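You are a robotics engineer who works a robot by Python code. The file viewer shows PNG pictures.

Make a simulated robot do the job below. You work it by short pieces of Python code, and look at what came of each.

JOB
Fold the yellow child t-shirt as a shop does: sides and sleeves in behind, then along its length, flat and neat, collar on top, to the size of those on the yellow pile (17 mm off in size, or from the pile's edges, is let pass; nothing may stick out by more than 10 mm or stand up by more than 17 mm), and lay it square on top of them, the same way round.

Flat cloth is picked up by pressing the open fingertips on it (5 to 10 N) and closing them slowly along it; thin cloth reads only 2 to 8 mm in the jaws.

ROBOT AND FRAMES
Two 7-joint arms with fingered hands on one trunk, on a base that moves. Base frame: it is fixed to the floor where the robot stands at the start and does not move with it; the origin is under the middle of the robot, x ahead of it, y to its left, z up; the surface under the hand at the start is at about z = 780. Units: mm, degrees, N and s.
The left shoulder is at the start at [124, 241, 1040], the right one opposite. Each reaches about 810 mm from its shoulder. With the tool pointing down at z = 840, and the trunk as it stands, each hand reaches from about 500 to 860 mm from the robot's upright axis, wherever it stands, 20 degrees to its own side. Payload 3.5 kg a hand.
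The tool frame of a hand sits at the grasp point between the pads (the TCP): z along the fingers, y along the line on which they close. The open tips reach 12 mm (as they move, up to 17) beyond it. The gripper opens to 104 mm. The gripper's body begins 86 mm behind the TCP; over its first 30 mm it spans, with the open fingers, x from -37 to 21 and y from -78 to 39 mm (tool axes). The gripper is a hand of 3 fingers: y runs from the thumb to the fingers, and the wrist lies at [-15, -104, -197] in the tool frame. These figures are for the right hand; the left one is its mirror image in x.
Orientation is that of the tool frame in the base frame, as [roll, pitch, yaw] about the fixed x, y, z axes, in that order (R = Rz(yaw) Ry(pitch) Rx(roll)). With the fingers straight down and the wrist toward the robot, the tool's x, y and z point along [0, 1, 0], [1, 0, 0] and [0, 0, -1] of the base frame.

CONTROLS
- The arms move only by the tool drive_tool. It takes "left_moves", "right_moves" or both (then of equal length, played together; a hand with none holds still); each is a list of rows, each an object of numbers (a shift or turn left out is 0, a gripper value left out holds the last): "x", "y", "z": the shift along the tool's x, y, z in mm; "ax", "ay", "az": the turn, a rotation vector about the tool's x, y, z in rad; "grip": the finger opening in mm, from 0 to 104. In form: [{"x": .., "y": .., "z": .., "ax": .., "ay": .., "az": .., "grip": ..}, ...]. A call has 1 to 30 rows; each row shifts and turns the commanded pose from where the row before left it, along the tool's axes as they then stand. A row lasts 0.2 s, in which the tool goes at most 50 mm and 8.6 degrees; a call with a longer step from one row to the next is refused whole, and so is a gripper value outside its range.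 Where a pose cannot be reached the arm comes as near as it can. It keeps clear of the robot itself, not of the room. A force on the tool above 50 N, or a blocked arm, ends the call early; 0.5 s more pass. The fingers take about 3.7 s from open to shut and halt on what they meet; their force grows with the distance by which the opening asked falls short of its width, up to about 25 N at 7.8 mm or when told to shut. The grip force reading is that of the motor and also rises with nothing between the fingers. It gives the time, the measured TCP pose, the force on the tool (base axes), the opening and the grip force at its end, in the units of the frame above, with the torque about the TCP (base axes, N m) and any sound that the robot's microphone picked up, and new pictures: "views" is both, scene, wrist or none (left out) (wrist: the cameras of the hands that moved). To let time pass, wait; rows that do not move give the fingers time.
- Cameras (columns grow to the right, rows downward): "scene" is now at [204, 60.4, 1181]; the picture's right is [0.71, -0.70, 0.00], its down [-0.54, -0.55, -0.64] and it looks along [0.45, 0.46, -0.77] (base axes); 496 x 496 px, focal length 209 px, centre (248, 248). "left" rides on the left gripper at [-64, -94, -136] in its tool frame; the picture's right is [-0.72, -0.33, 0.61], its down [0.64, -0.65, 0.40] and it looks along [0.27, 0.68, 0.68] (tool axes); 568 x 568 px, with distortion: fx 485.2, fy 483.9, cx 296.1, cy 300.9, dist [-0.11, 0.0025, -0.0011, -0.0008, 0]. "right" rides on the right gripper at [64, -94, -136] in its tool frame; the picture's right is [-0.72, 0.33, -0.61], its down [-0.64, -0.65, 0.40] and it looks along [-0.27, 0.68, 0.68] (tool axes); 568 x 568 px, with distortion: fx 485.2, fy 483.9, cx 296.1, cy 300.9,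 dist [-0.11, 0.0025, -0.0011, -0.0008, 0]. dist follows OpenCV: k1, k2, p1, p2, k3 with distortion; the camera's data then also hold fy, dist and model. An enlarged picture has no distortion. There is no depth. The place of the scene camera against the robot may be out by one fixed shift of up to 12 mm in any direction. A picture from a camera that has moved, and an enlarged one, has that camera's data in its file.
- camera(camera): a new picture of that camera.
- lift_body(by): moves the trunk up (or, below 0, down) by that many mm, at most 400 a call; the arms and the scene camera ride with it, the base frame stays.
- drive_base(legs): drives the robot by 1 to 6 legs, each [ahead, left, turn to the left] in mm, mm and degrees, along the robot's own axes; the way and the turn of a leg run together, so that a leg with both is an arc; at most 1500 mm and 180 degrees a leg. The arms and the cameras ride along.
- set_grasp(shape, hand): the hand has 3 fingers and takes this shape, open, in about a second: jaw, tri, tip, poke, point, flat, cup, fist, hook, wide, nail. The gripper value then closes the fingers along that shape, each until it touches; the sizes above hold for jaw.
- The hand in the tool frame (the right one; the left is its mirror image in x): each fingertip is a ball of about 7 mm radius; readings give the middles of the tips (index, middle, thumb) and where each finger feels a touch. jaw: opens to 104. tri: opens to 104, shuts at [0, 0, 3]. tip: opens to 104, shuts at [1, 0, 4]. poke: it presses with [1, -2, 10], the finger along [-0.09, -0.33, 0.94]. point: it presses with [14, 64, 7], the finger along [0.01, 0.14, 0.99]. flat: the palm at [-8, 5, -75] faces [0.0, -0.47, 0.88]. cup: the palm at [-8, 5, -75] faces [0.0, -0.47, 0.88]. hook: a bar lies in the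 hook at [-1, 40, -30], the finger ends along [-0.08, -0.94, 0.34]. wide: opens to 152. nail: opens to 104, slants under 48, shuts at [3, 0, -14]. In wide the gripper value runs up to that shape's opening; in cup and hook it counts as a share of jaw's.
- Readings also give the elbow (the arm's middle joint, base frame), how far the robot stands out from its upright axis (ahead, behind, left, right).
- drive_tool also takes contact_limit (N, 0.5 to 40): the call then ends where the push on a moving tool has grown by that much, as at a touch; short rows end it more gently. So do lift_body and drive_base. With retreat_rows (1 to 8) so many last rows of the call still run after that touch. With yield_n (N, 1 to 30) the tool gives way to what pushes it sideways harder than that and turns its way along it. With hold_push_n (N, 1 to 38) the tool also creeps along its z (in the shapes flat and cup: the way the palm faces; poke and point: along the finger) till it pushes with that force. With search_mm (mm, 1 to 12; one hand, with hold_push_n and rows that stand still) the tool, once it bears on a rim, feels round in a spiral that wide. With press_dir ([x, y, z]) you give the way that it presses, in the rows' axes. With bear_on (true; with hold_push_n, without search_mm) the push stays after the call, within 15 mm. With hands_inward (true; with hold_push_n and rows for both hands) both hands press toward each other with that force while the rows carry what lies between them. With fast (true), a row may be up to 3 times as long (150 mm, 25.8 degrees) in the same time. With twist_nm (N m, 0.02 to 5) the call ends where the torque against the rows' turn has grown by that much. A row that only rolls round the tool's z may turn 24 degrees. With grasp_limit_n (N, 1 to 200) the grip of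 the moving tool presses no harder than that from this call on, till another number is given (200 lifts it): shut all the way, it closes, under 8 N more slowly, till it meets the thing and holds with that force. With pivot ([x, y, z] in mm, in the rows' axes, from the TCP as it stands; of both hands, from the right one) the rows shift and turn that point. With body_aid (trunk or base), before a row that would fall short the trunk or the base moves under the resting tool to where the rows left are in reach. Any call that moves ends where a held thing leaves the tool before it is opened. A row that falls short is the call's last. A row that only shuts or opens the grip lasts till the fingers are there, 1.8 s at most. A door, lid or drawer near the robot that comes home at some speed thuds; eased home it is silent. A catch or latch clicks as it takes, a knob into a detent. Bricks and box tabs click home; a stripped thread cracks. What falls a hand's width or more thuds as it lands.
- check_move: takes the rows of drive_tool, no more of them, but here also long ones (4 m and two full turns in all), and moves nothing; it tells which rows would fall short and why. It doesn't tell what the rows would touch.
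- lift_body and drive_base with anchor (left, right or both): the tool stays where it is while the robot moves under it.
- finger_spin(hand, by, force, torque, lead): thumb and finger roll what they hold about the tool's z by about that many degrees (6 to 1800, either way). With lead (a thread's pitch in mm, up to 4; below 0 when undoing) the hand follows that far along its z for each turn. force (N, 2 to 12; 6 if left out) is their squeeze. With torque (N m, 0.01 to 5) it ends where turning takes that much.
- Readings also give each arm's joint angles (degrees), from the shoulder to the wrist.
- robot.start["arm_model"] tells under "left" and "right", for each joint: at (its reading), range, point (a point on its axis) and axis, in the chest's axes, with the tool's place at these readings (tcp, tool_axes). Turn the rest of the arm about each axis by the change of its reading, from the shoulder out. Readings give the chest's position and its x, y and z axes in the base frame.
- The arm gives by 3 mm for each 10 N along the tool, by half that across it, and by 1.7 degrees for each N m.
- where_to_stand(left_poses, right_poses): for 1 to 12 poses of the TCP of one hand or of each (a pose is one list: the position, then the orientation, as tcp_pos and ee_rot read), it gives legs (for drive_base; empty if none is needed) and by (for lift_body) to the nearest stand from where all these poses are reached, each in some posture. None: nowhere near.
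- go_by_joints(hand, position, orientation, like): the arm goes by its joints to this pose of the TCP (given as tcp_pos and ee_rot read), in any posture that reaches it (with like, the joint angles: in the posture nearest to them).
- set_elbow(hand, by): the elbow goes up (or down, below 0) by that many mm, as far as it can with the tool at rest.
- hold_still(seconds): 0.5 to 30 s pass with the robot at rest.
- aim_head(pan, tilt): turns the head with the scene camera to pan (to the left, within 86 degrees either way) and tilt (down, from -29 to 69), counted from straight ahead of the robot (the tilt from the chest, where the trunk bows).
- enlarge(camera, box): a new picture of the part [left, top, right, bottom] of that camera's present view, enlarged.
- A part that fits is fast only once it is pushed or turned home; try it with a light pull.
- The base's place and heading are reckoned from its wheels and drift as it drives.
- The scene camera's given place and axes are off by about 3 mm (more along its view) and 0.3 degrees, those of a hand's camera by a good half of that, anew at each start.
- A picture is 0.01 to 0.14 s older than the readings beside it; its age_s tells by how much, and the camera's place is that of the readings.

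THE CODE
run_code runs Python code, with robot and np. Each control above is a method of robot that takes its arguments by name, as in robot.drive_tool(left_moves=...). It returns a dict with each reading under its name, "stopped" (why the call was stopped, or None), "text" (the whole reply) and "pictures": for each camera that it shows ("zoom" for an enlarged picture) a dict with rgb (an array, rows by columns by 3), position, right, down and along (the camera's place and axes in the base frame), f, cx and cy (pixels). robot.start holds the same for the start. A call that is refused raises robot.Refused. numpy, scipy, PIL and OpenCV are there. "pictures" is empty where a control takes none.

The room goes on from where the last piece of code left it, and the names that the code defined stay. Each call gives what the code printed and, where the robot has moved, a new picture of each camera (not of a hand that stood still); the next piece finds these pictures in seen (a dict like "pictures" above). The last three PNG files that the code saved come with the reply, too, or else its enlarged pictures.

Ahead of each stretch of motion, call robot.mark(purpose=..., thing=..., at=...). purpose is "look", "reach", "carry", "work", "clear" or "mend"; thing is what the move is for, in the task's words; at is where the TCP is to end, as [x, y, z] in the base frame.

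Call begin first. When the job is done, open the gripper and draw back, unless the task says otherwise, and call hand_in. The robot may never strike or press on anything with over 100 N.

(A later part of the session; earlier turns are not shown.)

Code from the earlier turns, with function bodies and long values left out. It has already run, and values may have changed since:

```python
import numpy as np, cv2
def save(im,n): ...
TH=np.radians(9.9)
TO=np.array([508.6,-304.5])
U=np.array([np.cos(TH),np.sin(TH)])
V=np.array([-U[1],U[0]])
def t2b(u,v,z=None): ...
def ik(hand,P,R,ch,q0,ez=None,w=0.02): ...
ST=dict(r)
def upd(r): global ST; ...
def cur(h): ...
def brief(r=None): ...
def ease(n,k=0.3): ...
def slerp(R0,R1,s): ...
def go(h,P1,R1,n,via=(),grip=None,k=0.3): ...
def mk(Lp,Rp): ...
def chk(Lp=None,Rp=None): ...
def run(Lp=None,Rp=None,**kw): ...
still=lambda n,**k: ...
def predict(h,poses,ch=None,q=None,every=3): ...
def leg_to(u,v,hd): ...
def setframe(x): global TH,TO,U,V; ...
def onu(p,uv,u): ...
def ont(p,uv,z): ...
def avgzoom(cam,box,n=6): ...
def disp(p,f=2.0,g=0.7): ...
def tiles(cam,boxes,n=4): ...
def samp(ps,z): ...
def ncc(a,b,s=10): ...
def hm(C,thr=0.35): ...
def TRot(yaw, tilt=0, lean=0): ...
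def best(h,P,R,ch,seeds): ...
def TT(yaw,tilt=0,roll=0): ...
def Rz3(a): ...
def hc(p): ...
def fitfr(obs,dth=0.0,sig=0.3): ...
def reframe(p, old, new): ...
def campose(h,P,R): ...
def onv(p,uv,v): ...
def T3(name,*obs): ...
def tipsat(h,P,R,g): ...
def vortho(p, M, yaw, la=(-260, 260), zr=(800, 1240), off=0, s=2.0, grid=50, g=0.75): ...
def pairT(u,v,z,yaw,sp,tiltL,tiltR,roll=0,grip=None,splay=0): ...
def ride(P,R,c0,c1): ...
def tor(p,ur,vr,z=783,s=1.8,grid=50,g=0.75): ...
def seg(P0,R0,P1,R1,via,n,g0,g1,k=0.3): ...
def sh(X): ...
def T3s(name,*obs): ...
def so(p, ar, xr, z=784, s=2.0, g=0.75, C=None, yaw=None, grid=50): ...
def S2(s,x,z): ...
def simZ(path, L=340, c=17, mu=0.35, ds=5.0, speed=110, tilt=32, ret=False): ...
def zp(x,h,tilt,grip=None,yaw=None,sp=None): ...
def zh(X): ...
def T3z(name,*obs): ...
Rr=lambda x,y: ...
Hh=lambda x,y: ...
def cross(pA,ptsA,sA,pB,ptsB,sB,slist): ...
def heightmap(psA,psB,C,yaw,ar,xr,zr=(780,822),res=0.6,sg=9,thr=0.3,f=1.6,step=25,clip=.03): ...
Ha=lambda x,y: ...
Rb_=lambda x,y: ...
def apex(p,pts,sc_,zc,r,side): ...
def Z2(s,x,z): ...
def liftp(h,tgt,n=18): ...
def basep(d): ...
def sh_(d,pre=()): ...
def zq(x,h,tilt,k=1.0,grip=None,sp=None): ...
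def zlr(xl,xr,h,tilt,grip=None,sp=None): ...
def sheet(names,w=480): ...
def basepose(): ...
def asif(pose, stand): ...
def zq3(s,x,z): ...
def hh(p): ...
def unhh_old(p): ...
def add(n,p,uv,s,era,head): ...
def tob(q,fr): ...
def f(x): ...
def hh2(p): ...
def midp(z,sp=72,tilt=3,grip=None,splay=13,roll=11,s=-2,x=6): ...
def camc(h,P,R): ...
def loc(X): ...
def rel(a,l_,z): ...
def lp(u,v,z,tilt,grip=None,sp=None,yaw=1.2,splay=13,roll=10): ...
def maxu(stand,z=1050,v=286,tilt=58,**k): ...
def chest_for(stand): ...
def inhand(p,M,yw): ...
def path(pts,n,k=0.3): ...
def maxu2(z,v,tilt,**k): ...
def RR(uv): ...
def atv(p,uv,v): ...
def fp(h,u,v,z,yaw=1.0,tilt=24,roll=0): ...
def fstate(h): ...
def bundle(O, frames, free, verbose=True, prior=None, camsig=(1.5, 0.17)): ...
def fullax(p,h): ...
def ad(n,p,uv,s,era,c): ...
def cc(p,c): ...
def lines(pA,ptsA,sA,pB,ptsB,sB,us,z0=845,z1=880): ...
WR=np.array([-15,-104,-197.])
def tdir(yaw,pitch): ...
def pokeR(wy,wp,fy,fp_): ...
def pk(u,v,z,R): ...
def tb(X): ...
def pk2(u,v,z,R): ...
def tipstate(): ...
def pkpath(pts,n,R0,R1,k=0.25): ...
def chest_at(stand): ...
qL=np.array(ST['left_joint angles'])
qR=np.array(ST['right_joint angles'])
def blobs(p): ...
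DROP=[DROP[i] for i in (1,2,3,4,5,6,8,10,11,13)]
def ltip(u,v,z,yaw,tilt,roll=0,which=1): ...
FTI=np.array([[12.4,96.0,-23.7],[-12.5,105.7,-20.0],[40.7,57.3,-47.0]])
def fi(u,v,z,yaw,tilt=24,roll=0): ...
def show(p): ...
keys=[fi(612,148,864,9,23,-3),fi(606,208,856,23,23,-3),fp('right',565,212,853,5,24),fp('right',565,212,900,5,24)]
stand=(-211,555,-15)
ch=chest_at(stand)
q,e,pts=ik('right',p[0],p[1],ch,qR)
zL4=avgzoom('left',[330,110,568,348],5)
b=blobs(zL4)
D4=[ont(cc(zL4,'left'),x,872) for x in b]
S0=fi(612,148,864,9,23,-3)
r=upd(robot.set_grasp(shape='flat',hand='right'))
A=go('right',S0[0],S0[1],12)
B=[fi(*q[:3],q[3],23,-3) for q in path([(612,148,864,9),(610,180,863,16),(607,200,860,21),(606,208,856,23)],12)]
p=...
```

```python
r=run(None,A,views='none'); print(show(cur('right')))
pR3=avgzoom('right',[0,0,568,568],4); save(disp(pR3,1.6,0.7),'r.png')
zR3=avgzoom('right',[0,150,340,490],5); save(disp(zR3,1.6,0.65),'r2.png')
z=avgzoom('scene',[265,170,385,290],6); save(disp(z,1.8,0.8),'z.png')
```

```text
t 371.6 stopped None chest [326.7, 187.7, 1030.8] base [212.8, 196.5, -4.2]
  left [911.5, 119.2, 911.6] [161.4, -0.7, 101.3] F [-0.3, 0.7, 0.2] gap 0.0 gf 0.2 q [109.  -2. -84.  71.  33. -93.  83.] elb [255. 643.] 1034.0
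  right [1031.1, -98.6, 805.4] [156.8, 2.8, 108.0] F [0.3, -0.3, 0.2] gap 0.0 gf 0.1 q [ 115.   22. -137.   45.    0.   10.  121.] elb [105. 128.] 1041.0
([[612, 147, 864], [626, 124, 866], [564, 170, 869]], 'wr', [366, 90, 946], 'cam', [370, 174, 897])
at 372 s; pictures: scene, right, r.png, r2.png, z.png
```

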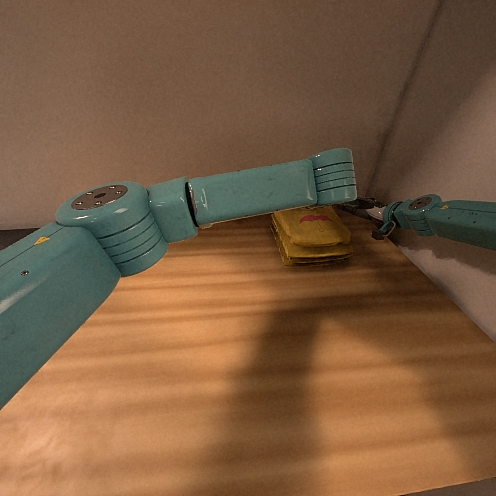

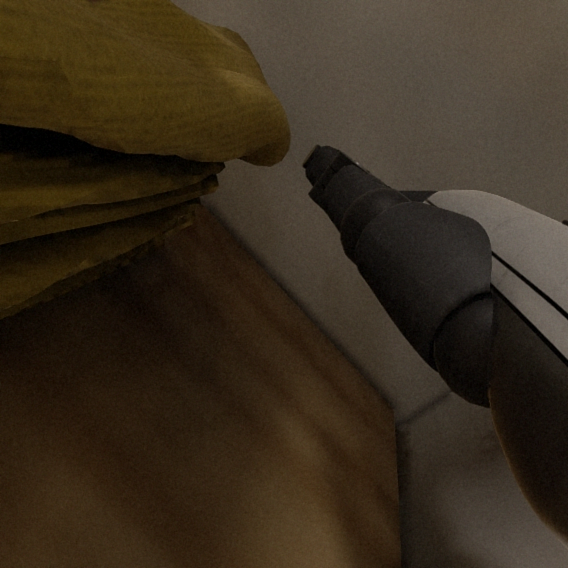

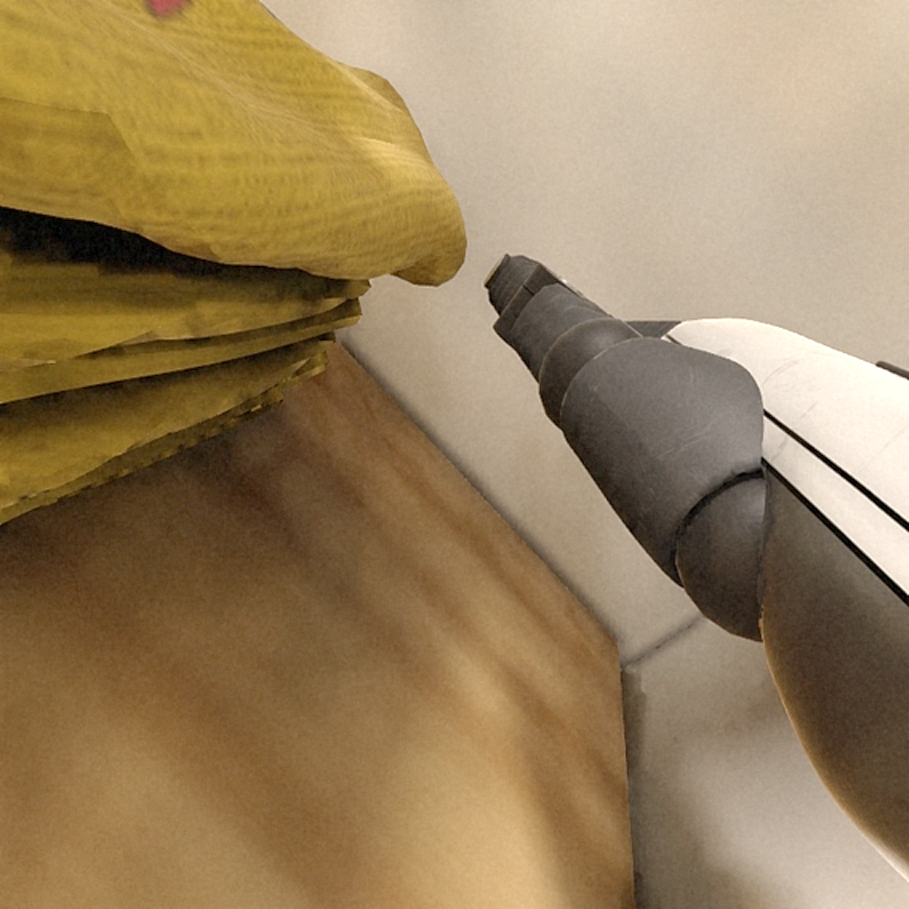

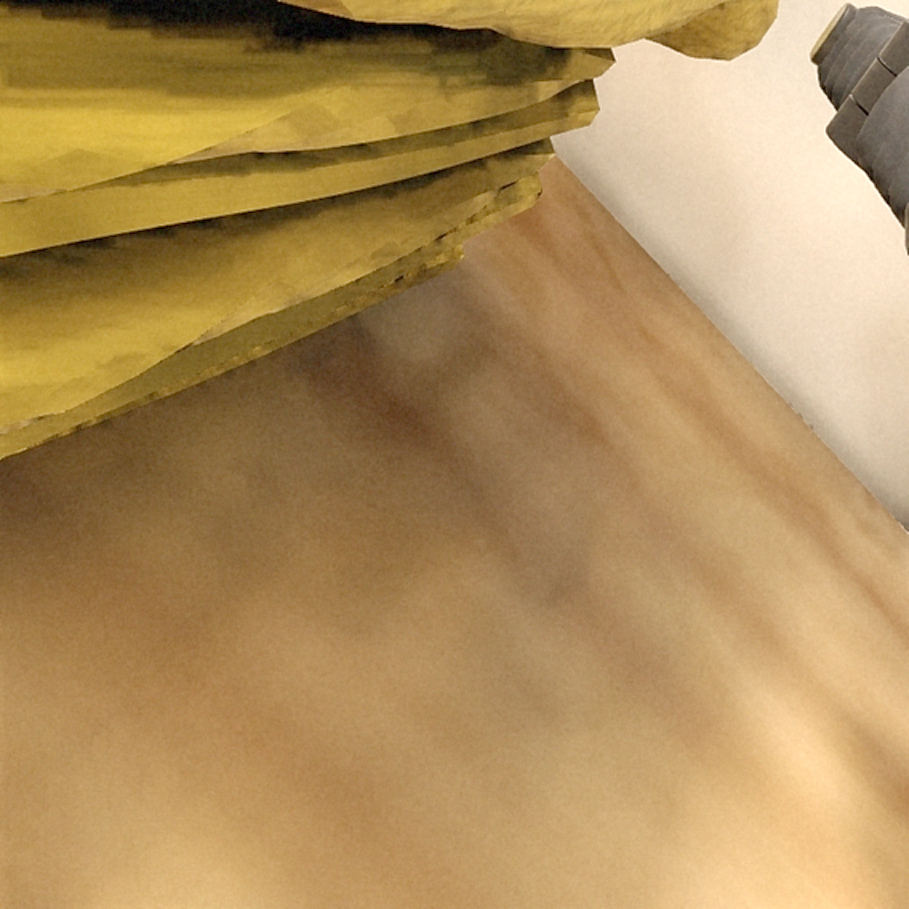

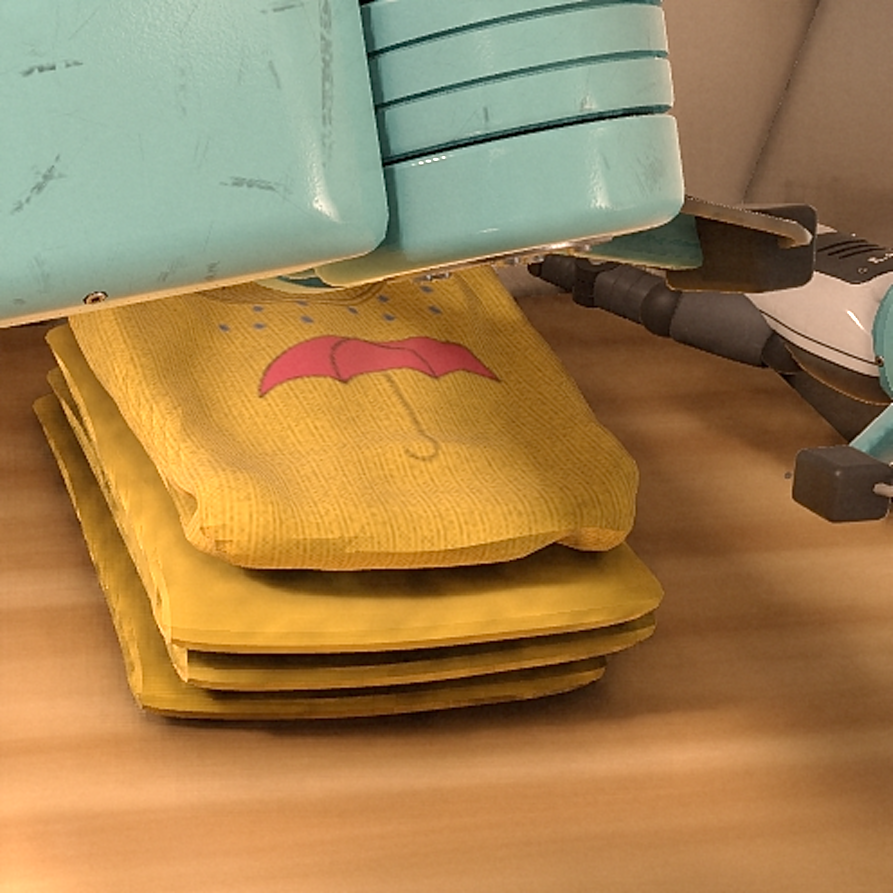

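```python
zR4=avgzoom('right',[0,0,340,340],6); q=cc(zR4,'right')
def xsec(q,u,vr=(150,300),zr=(800,910),s=6,grid=10):
    return vortho(q,t2b(u,0),np.degrees(TH),la=vr,zr=zr,s=s,grid=grid,g=0.65)
save(xsec(q,590),'a.png'); save(disp(zR4,1.6,0.65),'r.png')
```

```text
at 372 s; pictures: a.png, r.png
```

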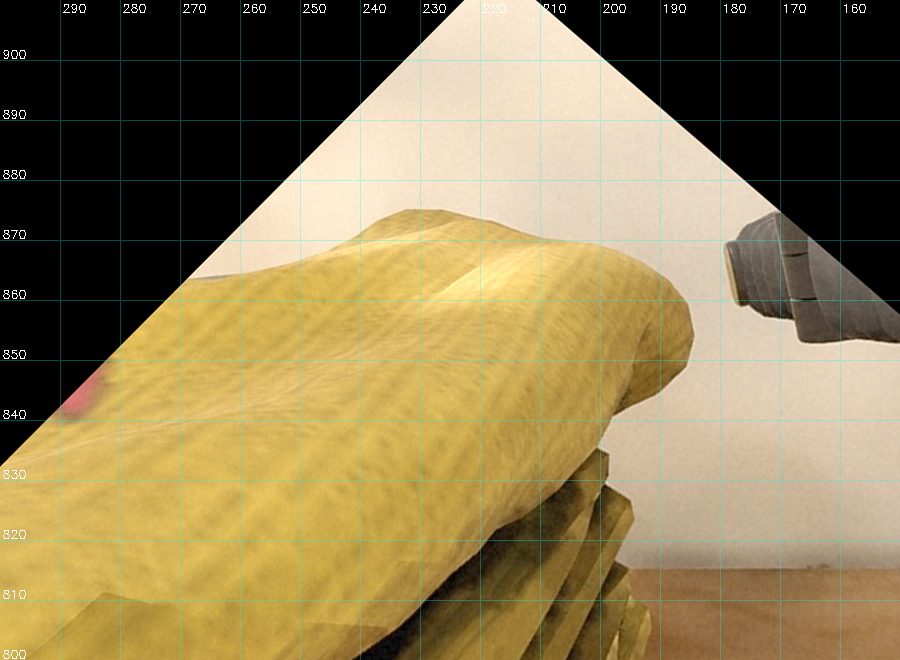

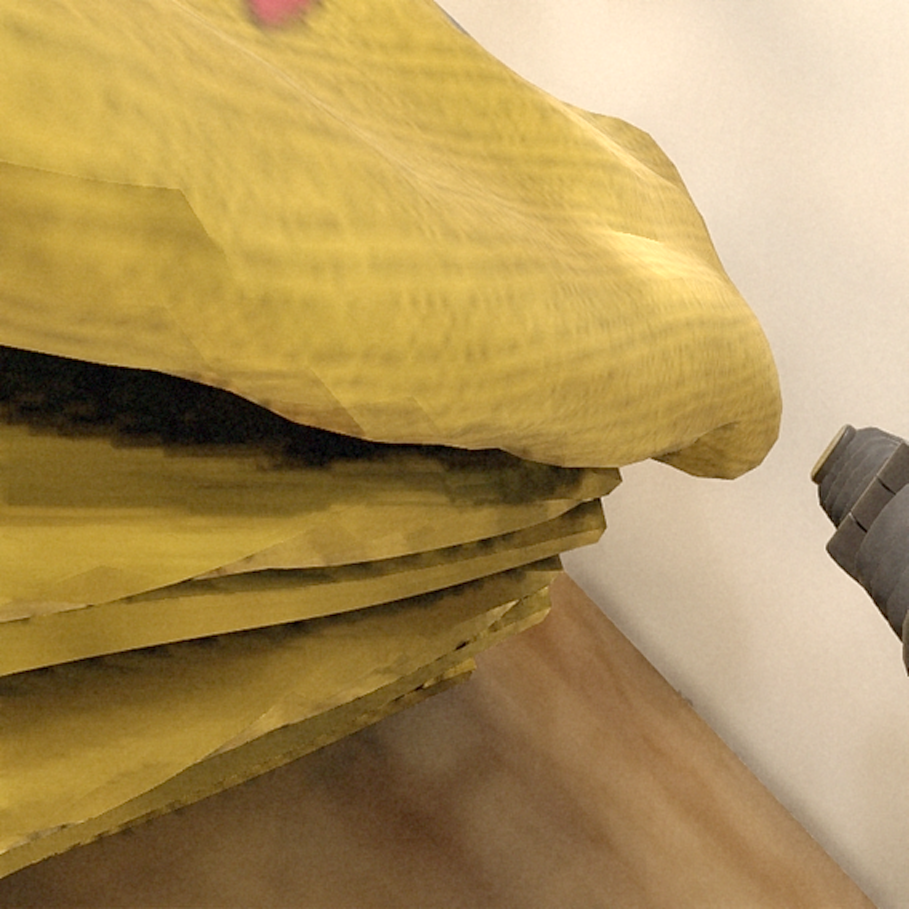

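```python
B=[fi(*q[:3],q[3],23,-3) for q in path([(612,147,864,9),(610,170,857,15),(608,190,855,20),(607,203,855,23)],11)]
t=robot.check_move(**mk(None,B))['text']; print(t[:100],show(B[-1]))
if t.startswith('every'):
    robot.mark(purpose='work',thing='tuck in the right side fold of the yellow t-shirt',at=[float(x) for x in B[-1][0]])
    r=run(None,B,views='none'); print(show(cur('right')))
zR5=avgzoom('right',[0,0,400,400],5); save(xsec(cc(zR5,'right'),590),'a.png')
zL5=avgzoom('left',[330,60,568,298],5); save(disp(zL5,1.6,0.8),'l.png')
z=avgzoom('scene',[265,170,385,290],6); save(disp(z,1.8,0.8),'z.png')
```

```text
every row is in reach
right fingertips at the last pose, as now bent (base frame): [[1085.0, -7.0, 8 ([[607, 203, 855], [626, 184, 857], [555, 213, 860]], 'wr', [382, 88, 937], 'cam', [366, 169, 888])
t 374.1 stopped None chest [326.8, 187.8, 1030.8] base [212.8, 196.5, -4.2]
  left [911.6, 119.2, 911.5] [161.4, -0.7, 101.3] F [0.0, 0.3, 0.1] gap 0.0 gf 0.1 q [109.  -2. -84.  71.  33. -93.  83.] elb [255. 643.] 1034.0
  right [1026.7, -60.5, 795.7] [157.2, 2.9, 122.3] F [0.3, -1.2, -0.9] gap 0.0 gf 0.0 q [ 107.   18. -125.   30.   -1.   29.  107.] elb [117. 148.] 1005.0
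([[607, 204, 854], [625, 185, 856], [554, 214, 859]], 'wr', [382, 88, 938], 'cam', [365, 170, 888])
at 374 s; pictures: scene, right, a.png, l.png, z.png
```

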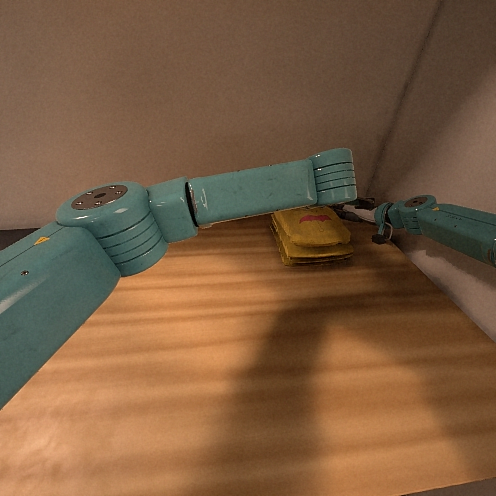

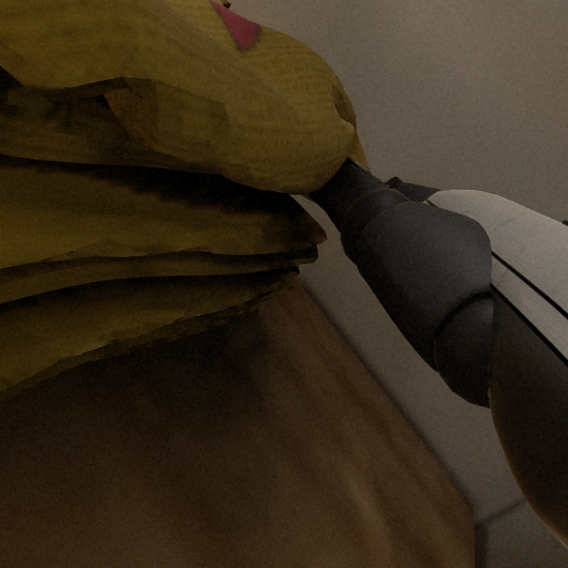

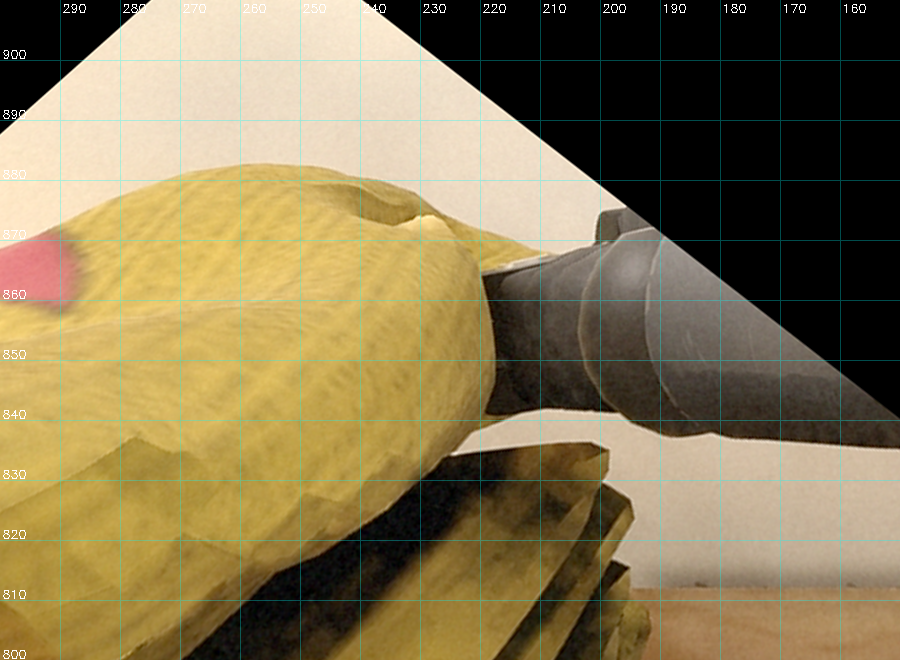

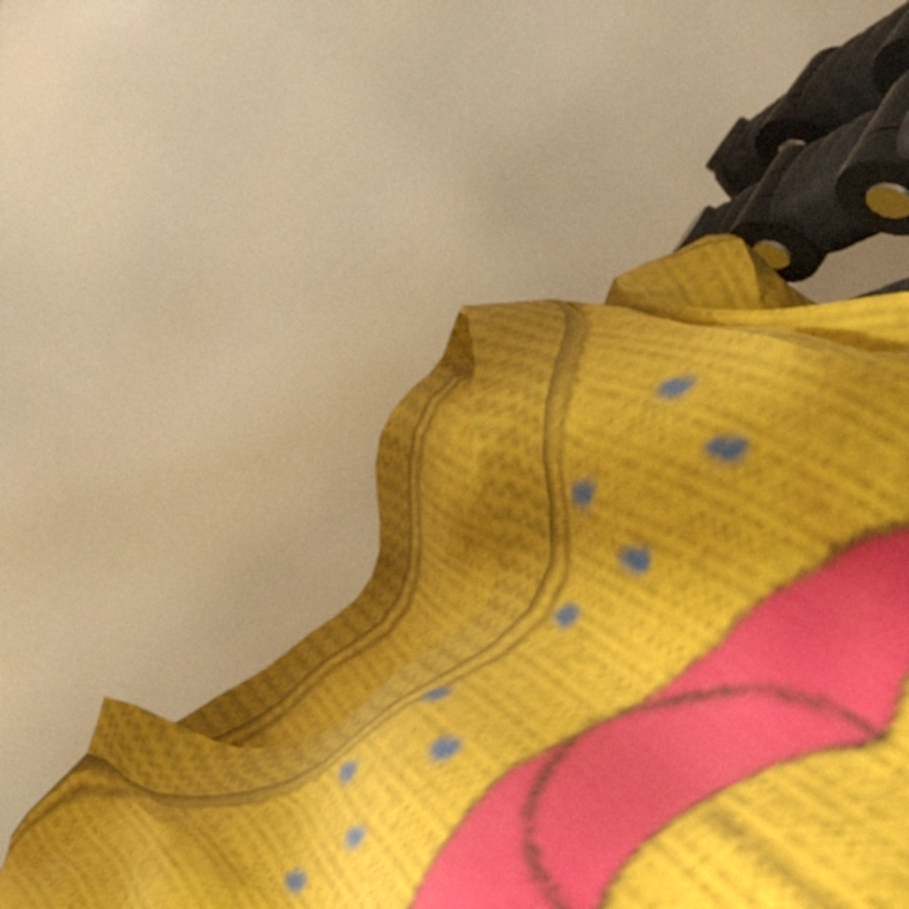

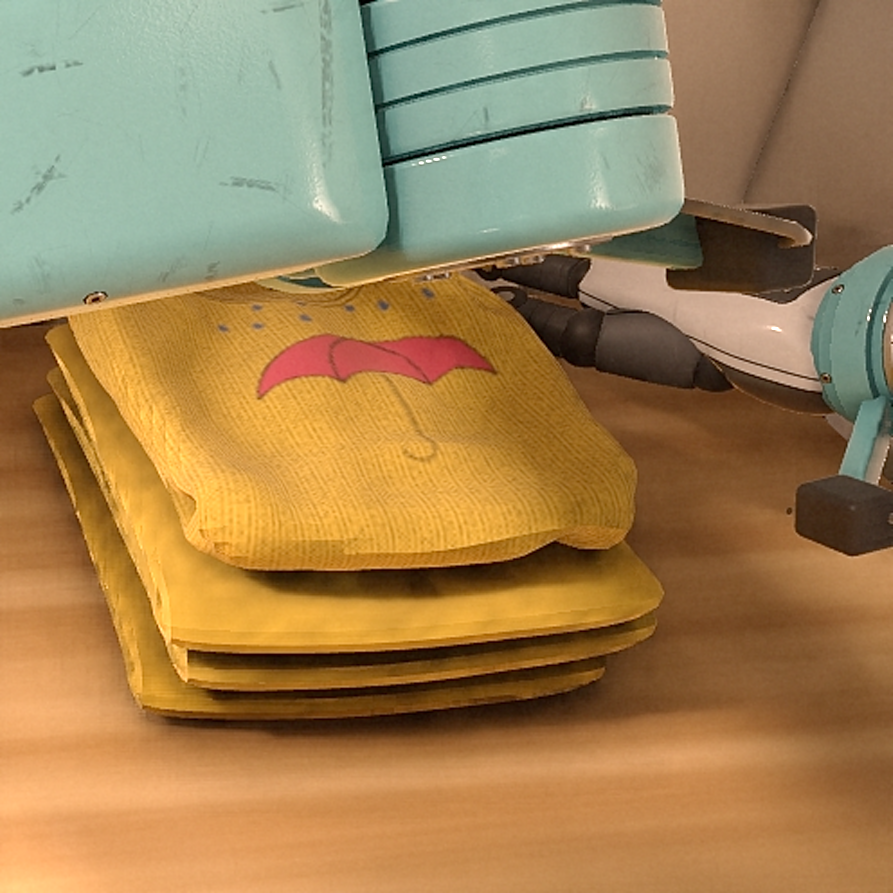

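```python
zH5=avgzoom('scene',[280,195,345,260],8); save(disp(zH5,1.8,0.8),'z.png')
zL5b=avgzoom('left',[400,110,568,278],5); save(disp(zL5b,1.6,0.8),'l.png')
zR5b=avgzoom('right',[180,0,440,260],6); save(disp(zR5b,1.6,0.65),'r.png')
```

```text
at 374 s; pictures: z.png, l.png, r.png
```

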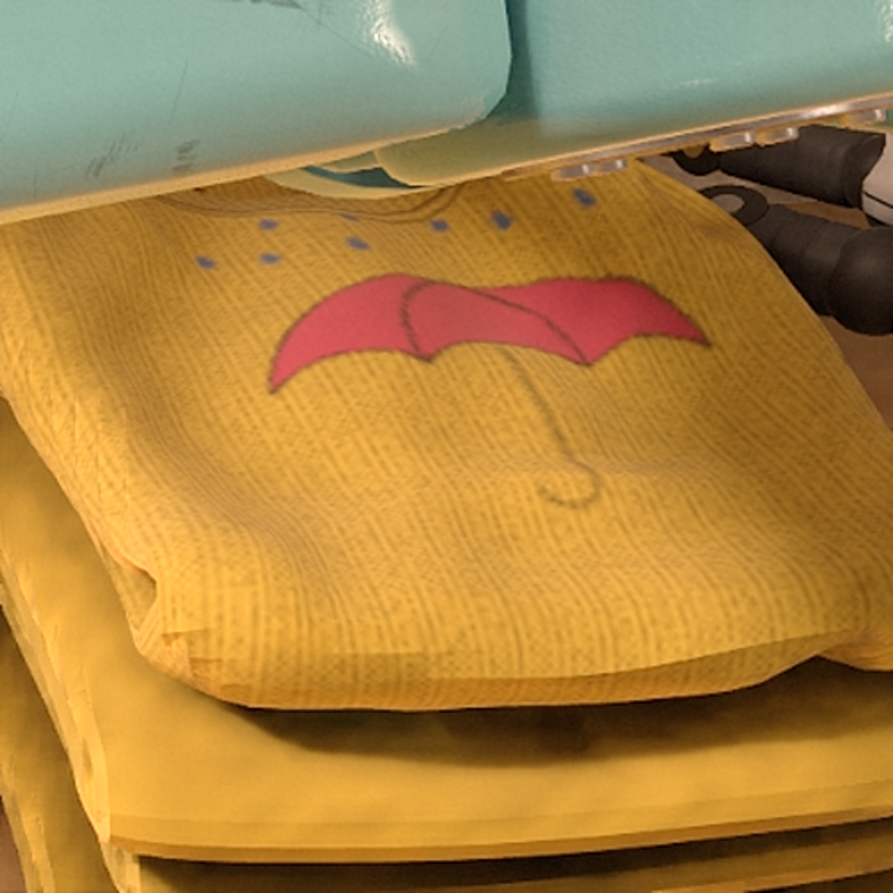

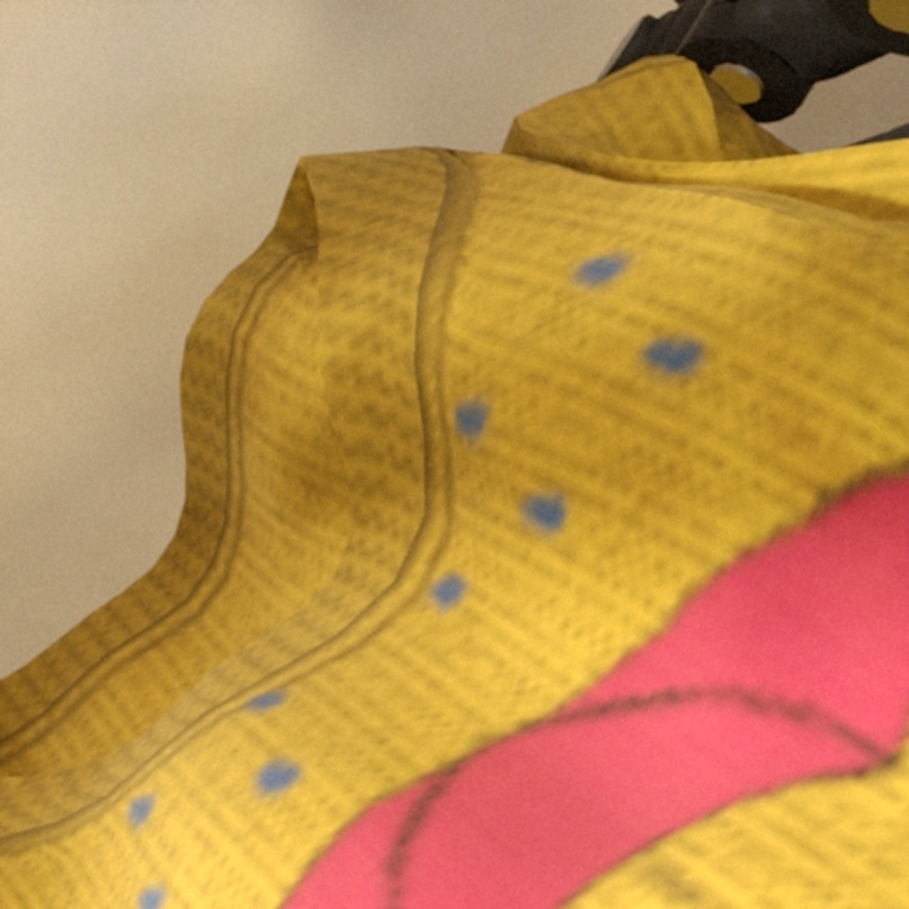

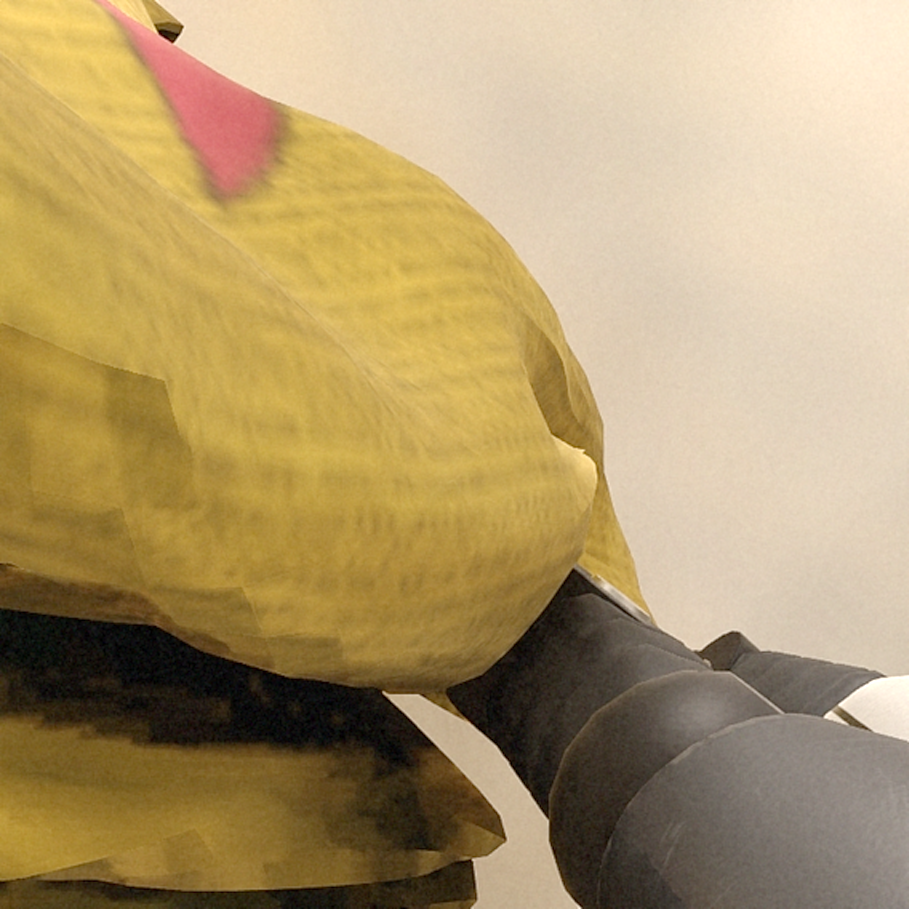

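```python
FTL=FTI*[-1,1,1]
def fl(u,v,z,yaw,tilt=24,roll=0):
    R=TT(yaw,tilt,roll); return (t2b(u,v,z)-R@FTL[0],R,None)
WRL=WR*[-1,1,1]
def showl(p): return [tb(p[0]+p[1]@t).astype(int).tolist() for t in FTL],'wr',tb(p[0]+p[1]@WRL).astype(int).tolist(),'cam',tb(camc('left',p[0],p[1])).astype(int).tolist(),'thenar',tb(p[0]+p[1]@np.array([0,-52,-80])).astype(int).tolist()
b=blobs(zL5); print(np.round([ont(cc(zL5,'left'),x,876) for x in b]).tolist())
for n,a_,b_ in [('d2',(673,356),(585,198)),('d4',(545,511),(502,220)),('d5',(448,590),(440,226)),('d7',(278,776),(357,243))]:
    T3(n,(cc(zL5b,'left'),a_,1.6),(cc(hh2(zH5),'head'),b_,1.8))
print(ST['left_fingertips'])
for roll in (0,-4,4):
    L1=fl(588,232,905,-32,21,roll); L2=fl(590,229,872,-32,21,roll); print(roll,showl(L2))
L1=fl(586,235,908,-32,21,-3); L2=fl(590,229,874,-32,21,-3)
Lp=go('left',L2[0],L2[1],16,via=[L1[0]+[0,0,25],L1[0]])
P0,R0=cur('left'); Lp=[(p[0],slerp(R0,L2[1],min(1,s*1.35)),None) for p,s in zip(Lp,ease(16))]
for p in Lp[1::2]: print(showl(p))
chk(Lp,None); predict('left',Lp,every=4)
```

```text
[[550.0, 215.0, 876.0], [588.0, 227.0, 876.0], [553.0, 234.0, 876.0], [533.0, 238.0, 876.0], [548.0, 252.0, 876.0], [527.0, 256.0, 876.0], [527.0, 266.0, 876.0], [532.0, 284.0, 876.0], [577.0, 316.0, 876.0], [521.0, 288.0, 876.0], [589.0, 332.0, 876.0], [532.0, 299.0, 876.0], [519.0, 304.0, 876.0], [581.0, 353.0, 876.0], [520.0, 313.0, 876.0]]
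d2 [523.9 240.5] 881.9 [0.1 0.1]
d4 [528.2 255.2] 875.2 [0.1 0.1]
d5 [536.  264.8] 870.1 [0. 0.]
d7 [523.9 287.9] 874.4 [0.1 0.1]
[[-10.7, 92.7, -21.2], [10.5, 105.6, -18.7], [-40.5, 57.6, -46.4]]
0 ([[590, 229, 872], [612, 245, 872], [537, 229, 880]], 'wr', [394, 384, 962], 'cam', [360, 305, 917], 'thenar', [462, 323, 872])
-4 ([[590, 229, 872], [612, 244, 870], [538, 230, 882]], 'wr', [401, 394, 960], 'cam', [364, 314, 920], 'thenar', [465, 327, 871])
4 ([[590, 229, 872], [612, 245, 874], [537, 227, 878]], 'wr', [387, 374, 964], 'cam', [357, 297, 913], 'thenar', [460, 320, 872])
([[551, 332, 959], [562, 357, 959], [506, 305, 969]], 'wr', [306, 365, 1059], 'cam', [316, 281, 1013], 'thenar', [393, 348, 965])
([[568, 303, 947], [582, 326, 946], [521, 280, 956]], 'wr', [329, 362, 1045], 'cam', [329, 277, 1000], 'thenar', [413, 335, 952])
([[582, 275, 933], [598, 297, 932], [532, 259, 942]], 'wr', [351, 366, 1029], 'cam', [341, 280, 984], 'thenar', [432, 327, 936])
([[588, 255, 919], [607, 274, 918], [536, 245, 929]], 'wr', [370, 376, 1013], 'cam', [350, 291, 969], 'thenar', [446, 326, 921])
([[588, 240, 906], [609, 256, 905], [536, 237, 915]], 'wr', [387, 389, 996], 'cam', [356, 307, 954], 'thenar', [456, 328, 906])
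([[588, 232, 892], [610, 247, 891], [535, 233, 901]], 'wr', [397, 395, 980], 'cam', [361, 315, 939], 'thenar', [462, 329, 891])
([[589, 230, 879], [612, 245, 878], [537, 231, 888]], 'wr', [398, 392, 968], 'cam', [362, 312, 926], 'thenar', [463, 327, 878])
([[590, 229, 874], [612, 244, 873], [538, 230, 883]], 'wr', [399, 391, 963], 'cam', [363, 311, 921], 'thenar', [464, 326, 873])
left_moves max step 16.8 mm 3.7 deg
every row is in reach
left fingertips at the last pose, as now bent (base frame): [[1063.0, 19.0, 870.0], [1083.0, 33.0, 872.0], [1013.0, 9.0, 883.0]]
  left 3 [107.  -4. -84.  61.  33. -78.  76.] err 0 elb [250. 630.] 1024
  left 7 [104.  -5. -84.  51.  35. -57.  63.] err 0 elb [249. 628.] 1005
  left 11 [100.  -4. -84.  45.  41. -42.  50.] err 0 elb [249. 633.] 988
  left 15 [ 99.  -6. -84.  42.  41. -39.  50.] err 0 elb [244. 624.] 980
at 374 s; pictures: scene
```

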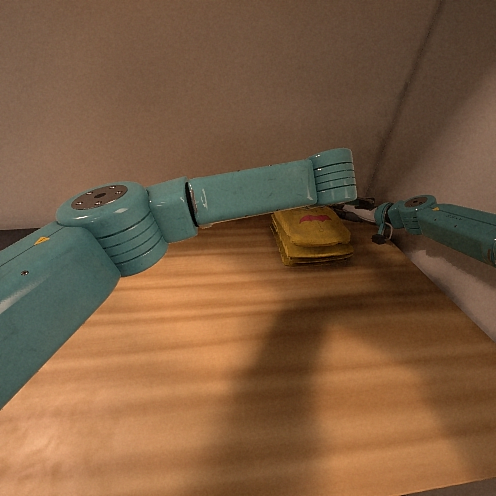

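```python
L1=fl(573,233,908,-32,22,2); L2=fl(576,228,873,-32,22,2)
Lp=go('left',L2[0],L2[1],15,via=[L1[0]+[0,0,25],L1[0]])
P0,R0=cur('left'); Lp=[(p[0],slerp(R0,L2[1],min(1,s*1.35)),None) for p,s in zip(Lp,ease(15))]
t=robot.check_move(**mk(Lp,None))['text']; print(t[:100],showl(Lp[-1]))
if t.startswith('every'):
    robot.mark(purpose='work',thing='press the tucked right side of the yellow t-shirt flat',at=[float(x) for x in Lp[-1][0]])
    r=run(Lp,None,views='none'); print(showl(cur('left')))
zR6=avgzoom('right',[0,0,400,400],5); save(xsec(cc(zR6,'right'),570),'a.png')
pL6=avgzoom('left',[0,0,568,568],4); save(disp(pL6,1.6,0.8),'l.png')
z=avgzoom('scene',[265,170,385,290],6); save(disp(z,1.8,0.8),'z.png')
```

```text
every row is in reach
left fingertips at the last pose, as now bent (base frame): [[1050.0, 15.0, 86 ([[576, 228, 873], [598, 244, 874], [523, 227, 879]], 'wr', [375, 379, 960], 'cam', [344, 301, 912], 'thenar', [447, 321, 870])
t 377.6 stopped None chest [327.0, 187.7, 1030.1] base [212.8, 196.5, -4.2]
  left [980.8, 55.1, 816.2] [157.9, -1.9, 69.4] F [0.1, 0.6, 0.8] gap 0.0 gf 0.1 q [100.  -5. -89.  48.  34. -45.  59.] elb [246. 627.] 983.0
  right [1026.7, -60.5, 795.8] [157.2, 2.9, 122.3] F [0.4, -1.0, -0.6] gap 0.0 gf 0.0 q [ 108.   18. -125.   30.   -1.   28.  108.] elb [117. 147.] 1006.0
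([[576, 228, 874], [597, 244, 875], [523, 227, 880]], 'wr', [373, 378, 960], 'cam', [343, 300, 912], 'thenar', [446, 321, 871])
at 378 s; pictures: scene, left, a.png, l.png, z.png
```

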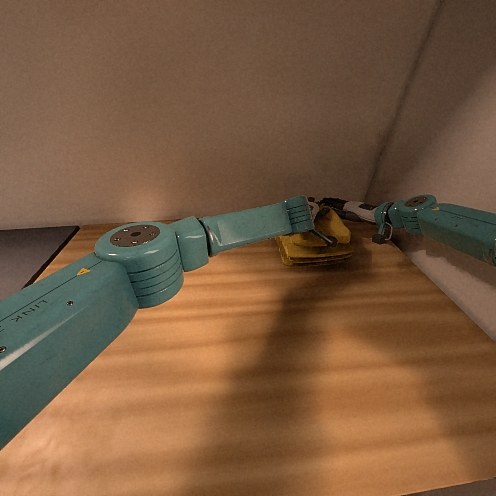

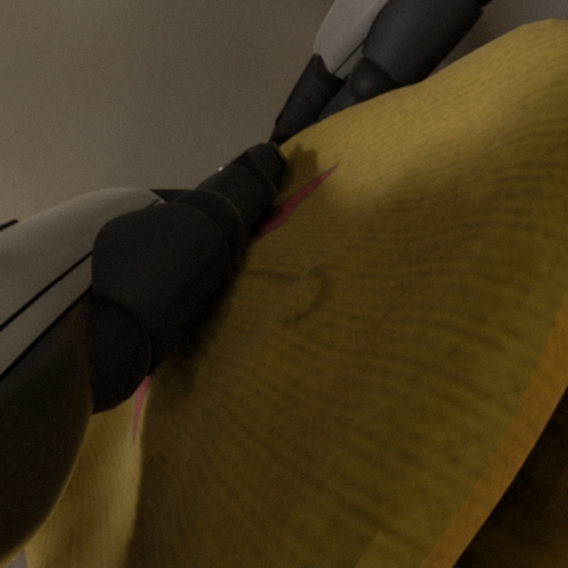

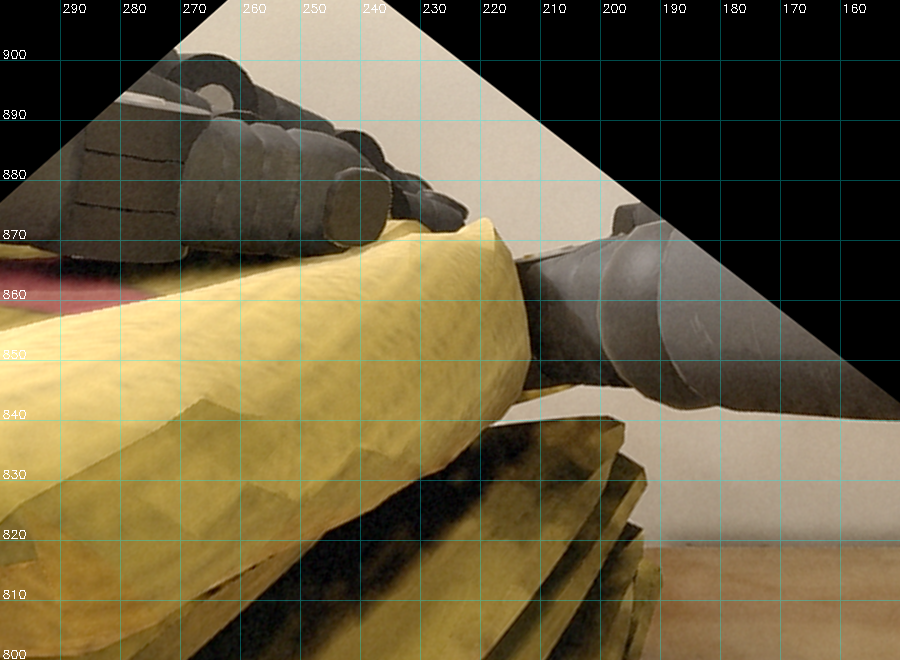

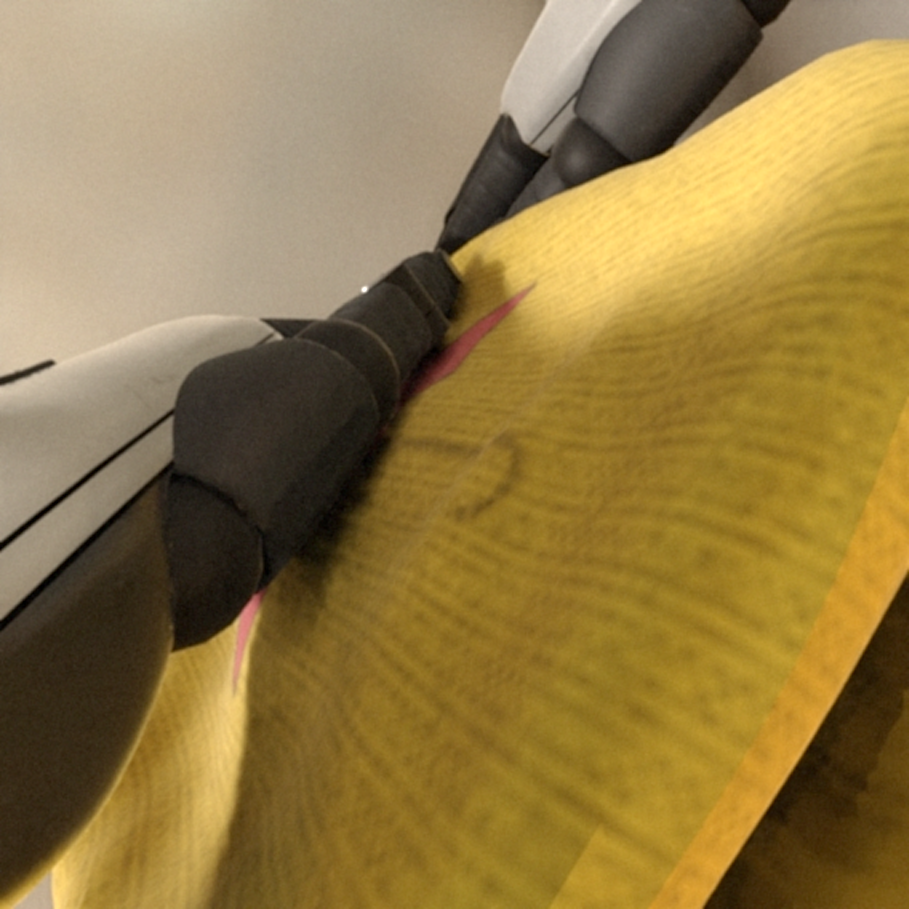

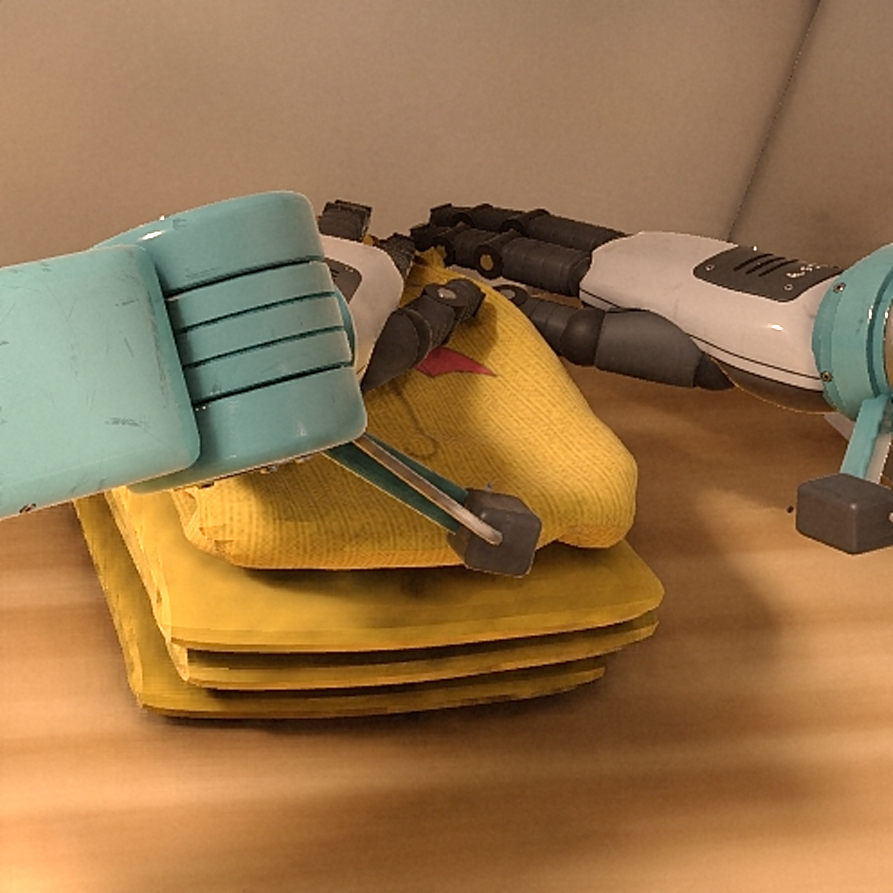

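```python
r=upd(robot.drive_tool(left_moves=still(10),hold_push_n=8,views='none')); brief(r); print(showl(cur('left')),ST['left_touch'] if 'left_touch' in r else None, r.get('right_touch'), r.get('left_mean force'))
zR7=avgzoom('right',[0,0,400,400],5); save(xsec(cc(zR7,'right'),570),'a.png')
z=avgzoom('scene',[285,180,365,260],6); save(disp(z,1.8,0.8),'z.png')
```

```text
t 380.1 stopped None chest [326.6, 187.8, 1030.2] base [212.8, 196.5, -4.2]
  left [979.9, 55.7, 801.5] [157.3, -1.8, 69.3] F [-0.1, 0.4, 6.0] gap 0.0 gf 0.0 q [ 98.  -5. -89.  49.  31. -44.  62.] elb [245. 629.] 973.0
  right [1026.4, -60.5, 796.1] [157.2, 2.9, 122.2] F [1.0, -1.2, -0.4] gap 0.0 gf 0.0 q [ 108.   18. -125.   30.   -1.   28.  108.] elb [117. 148.] 1006.0
([[574, 229, 860], [596, 245, 861], [521, 228, 866]], 'wr', [372, 380, 944], 'cam', [342, 302, 896], 'thenar', [445, 322, 855]) None None [0.09, 0.53, 3.28]
at 382 s; pictures: scene, left, a.png, z.png
```

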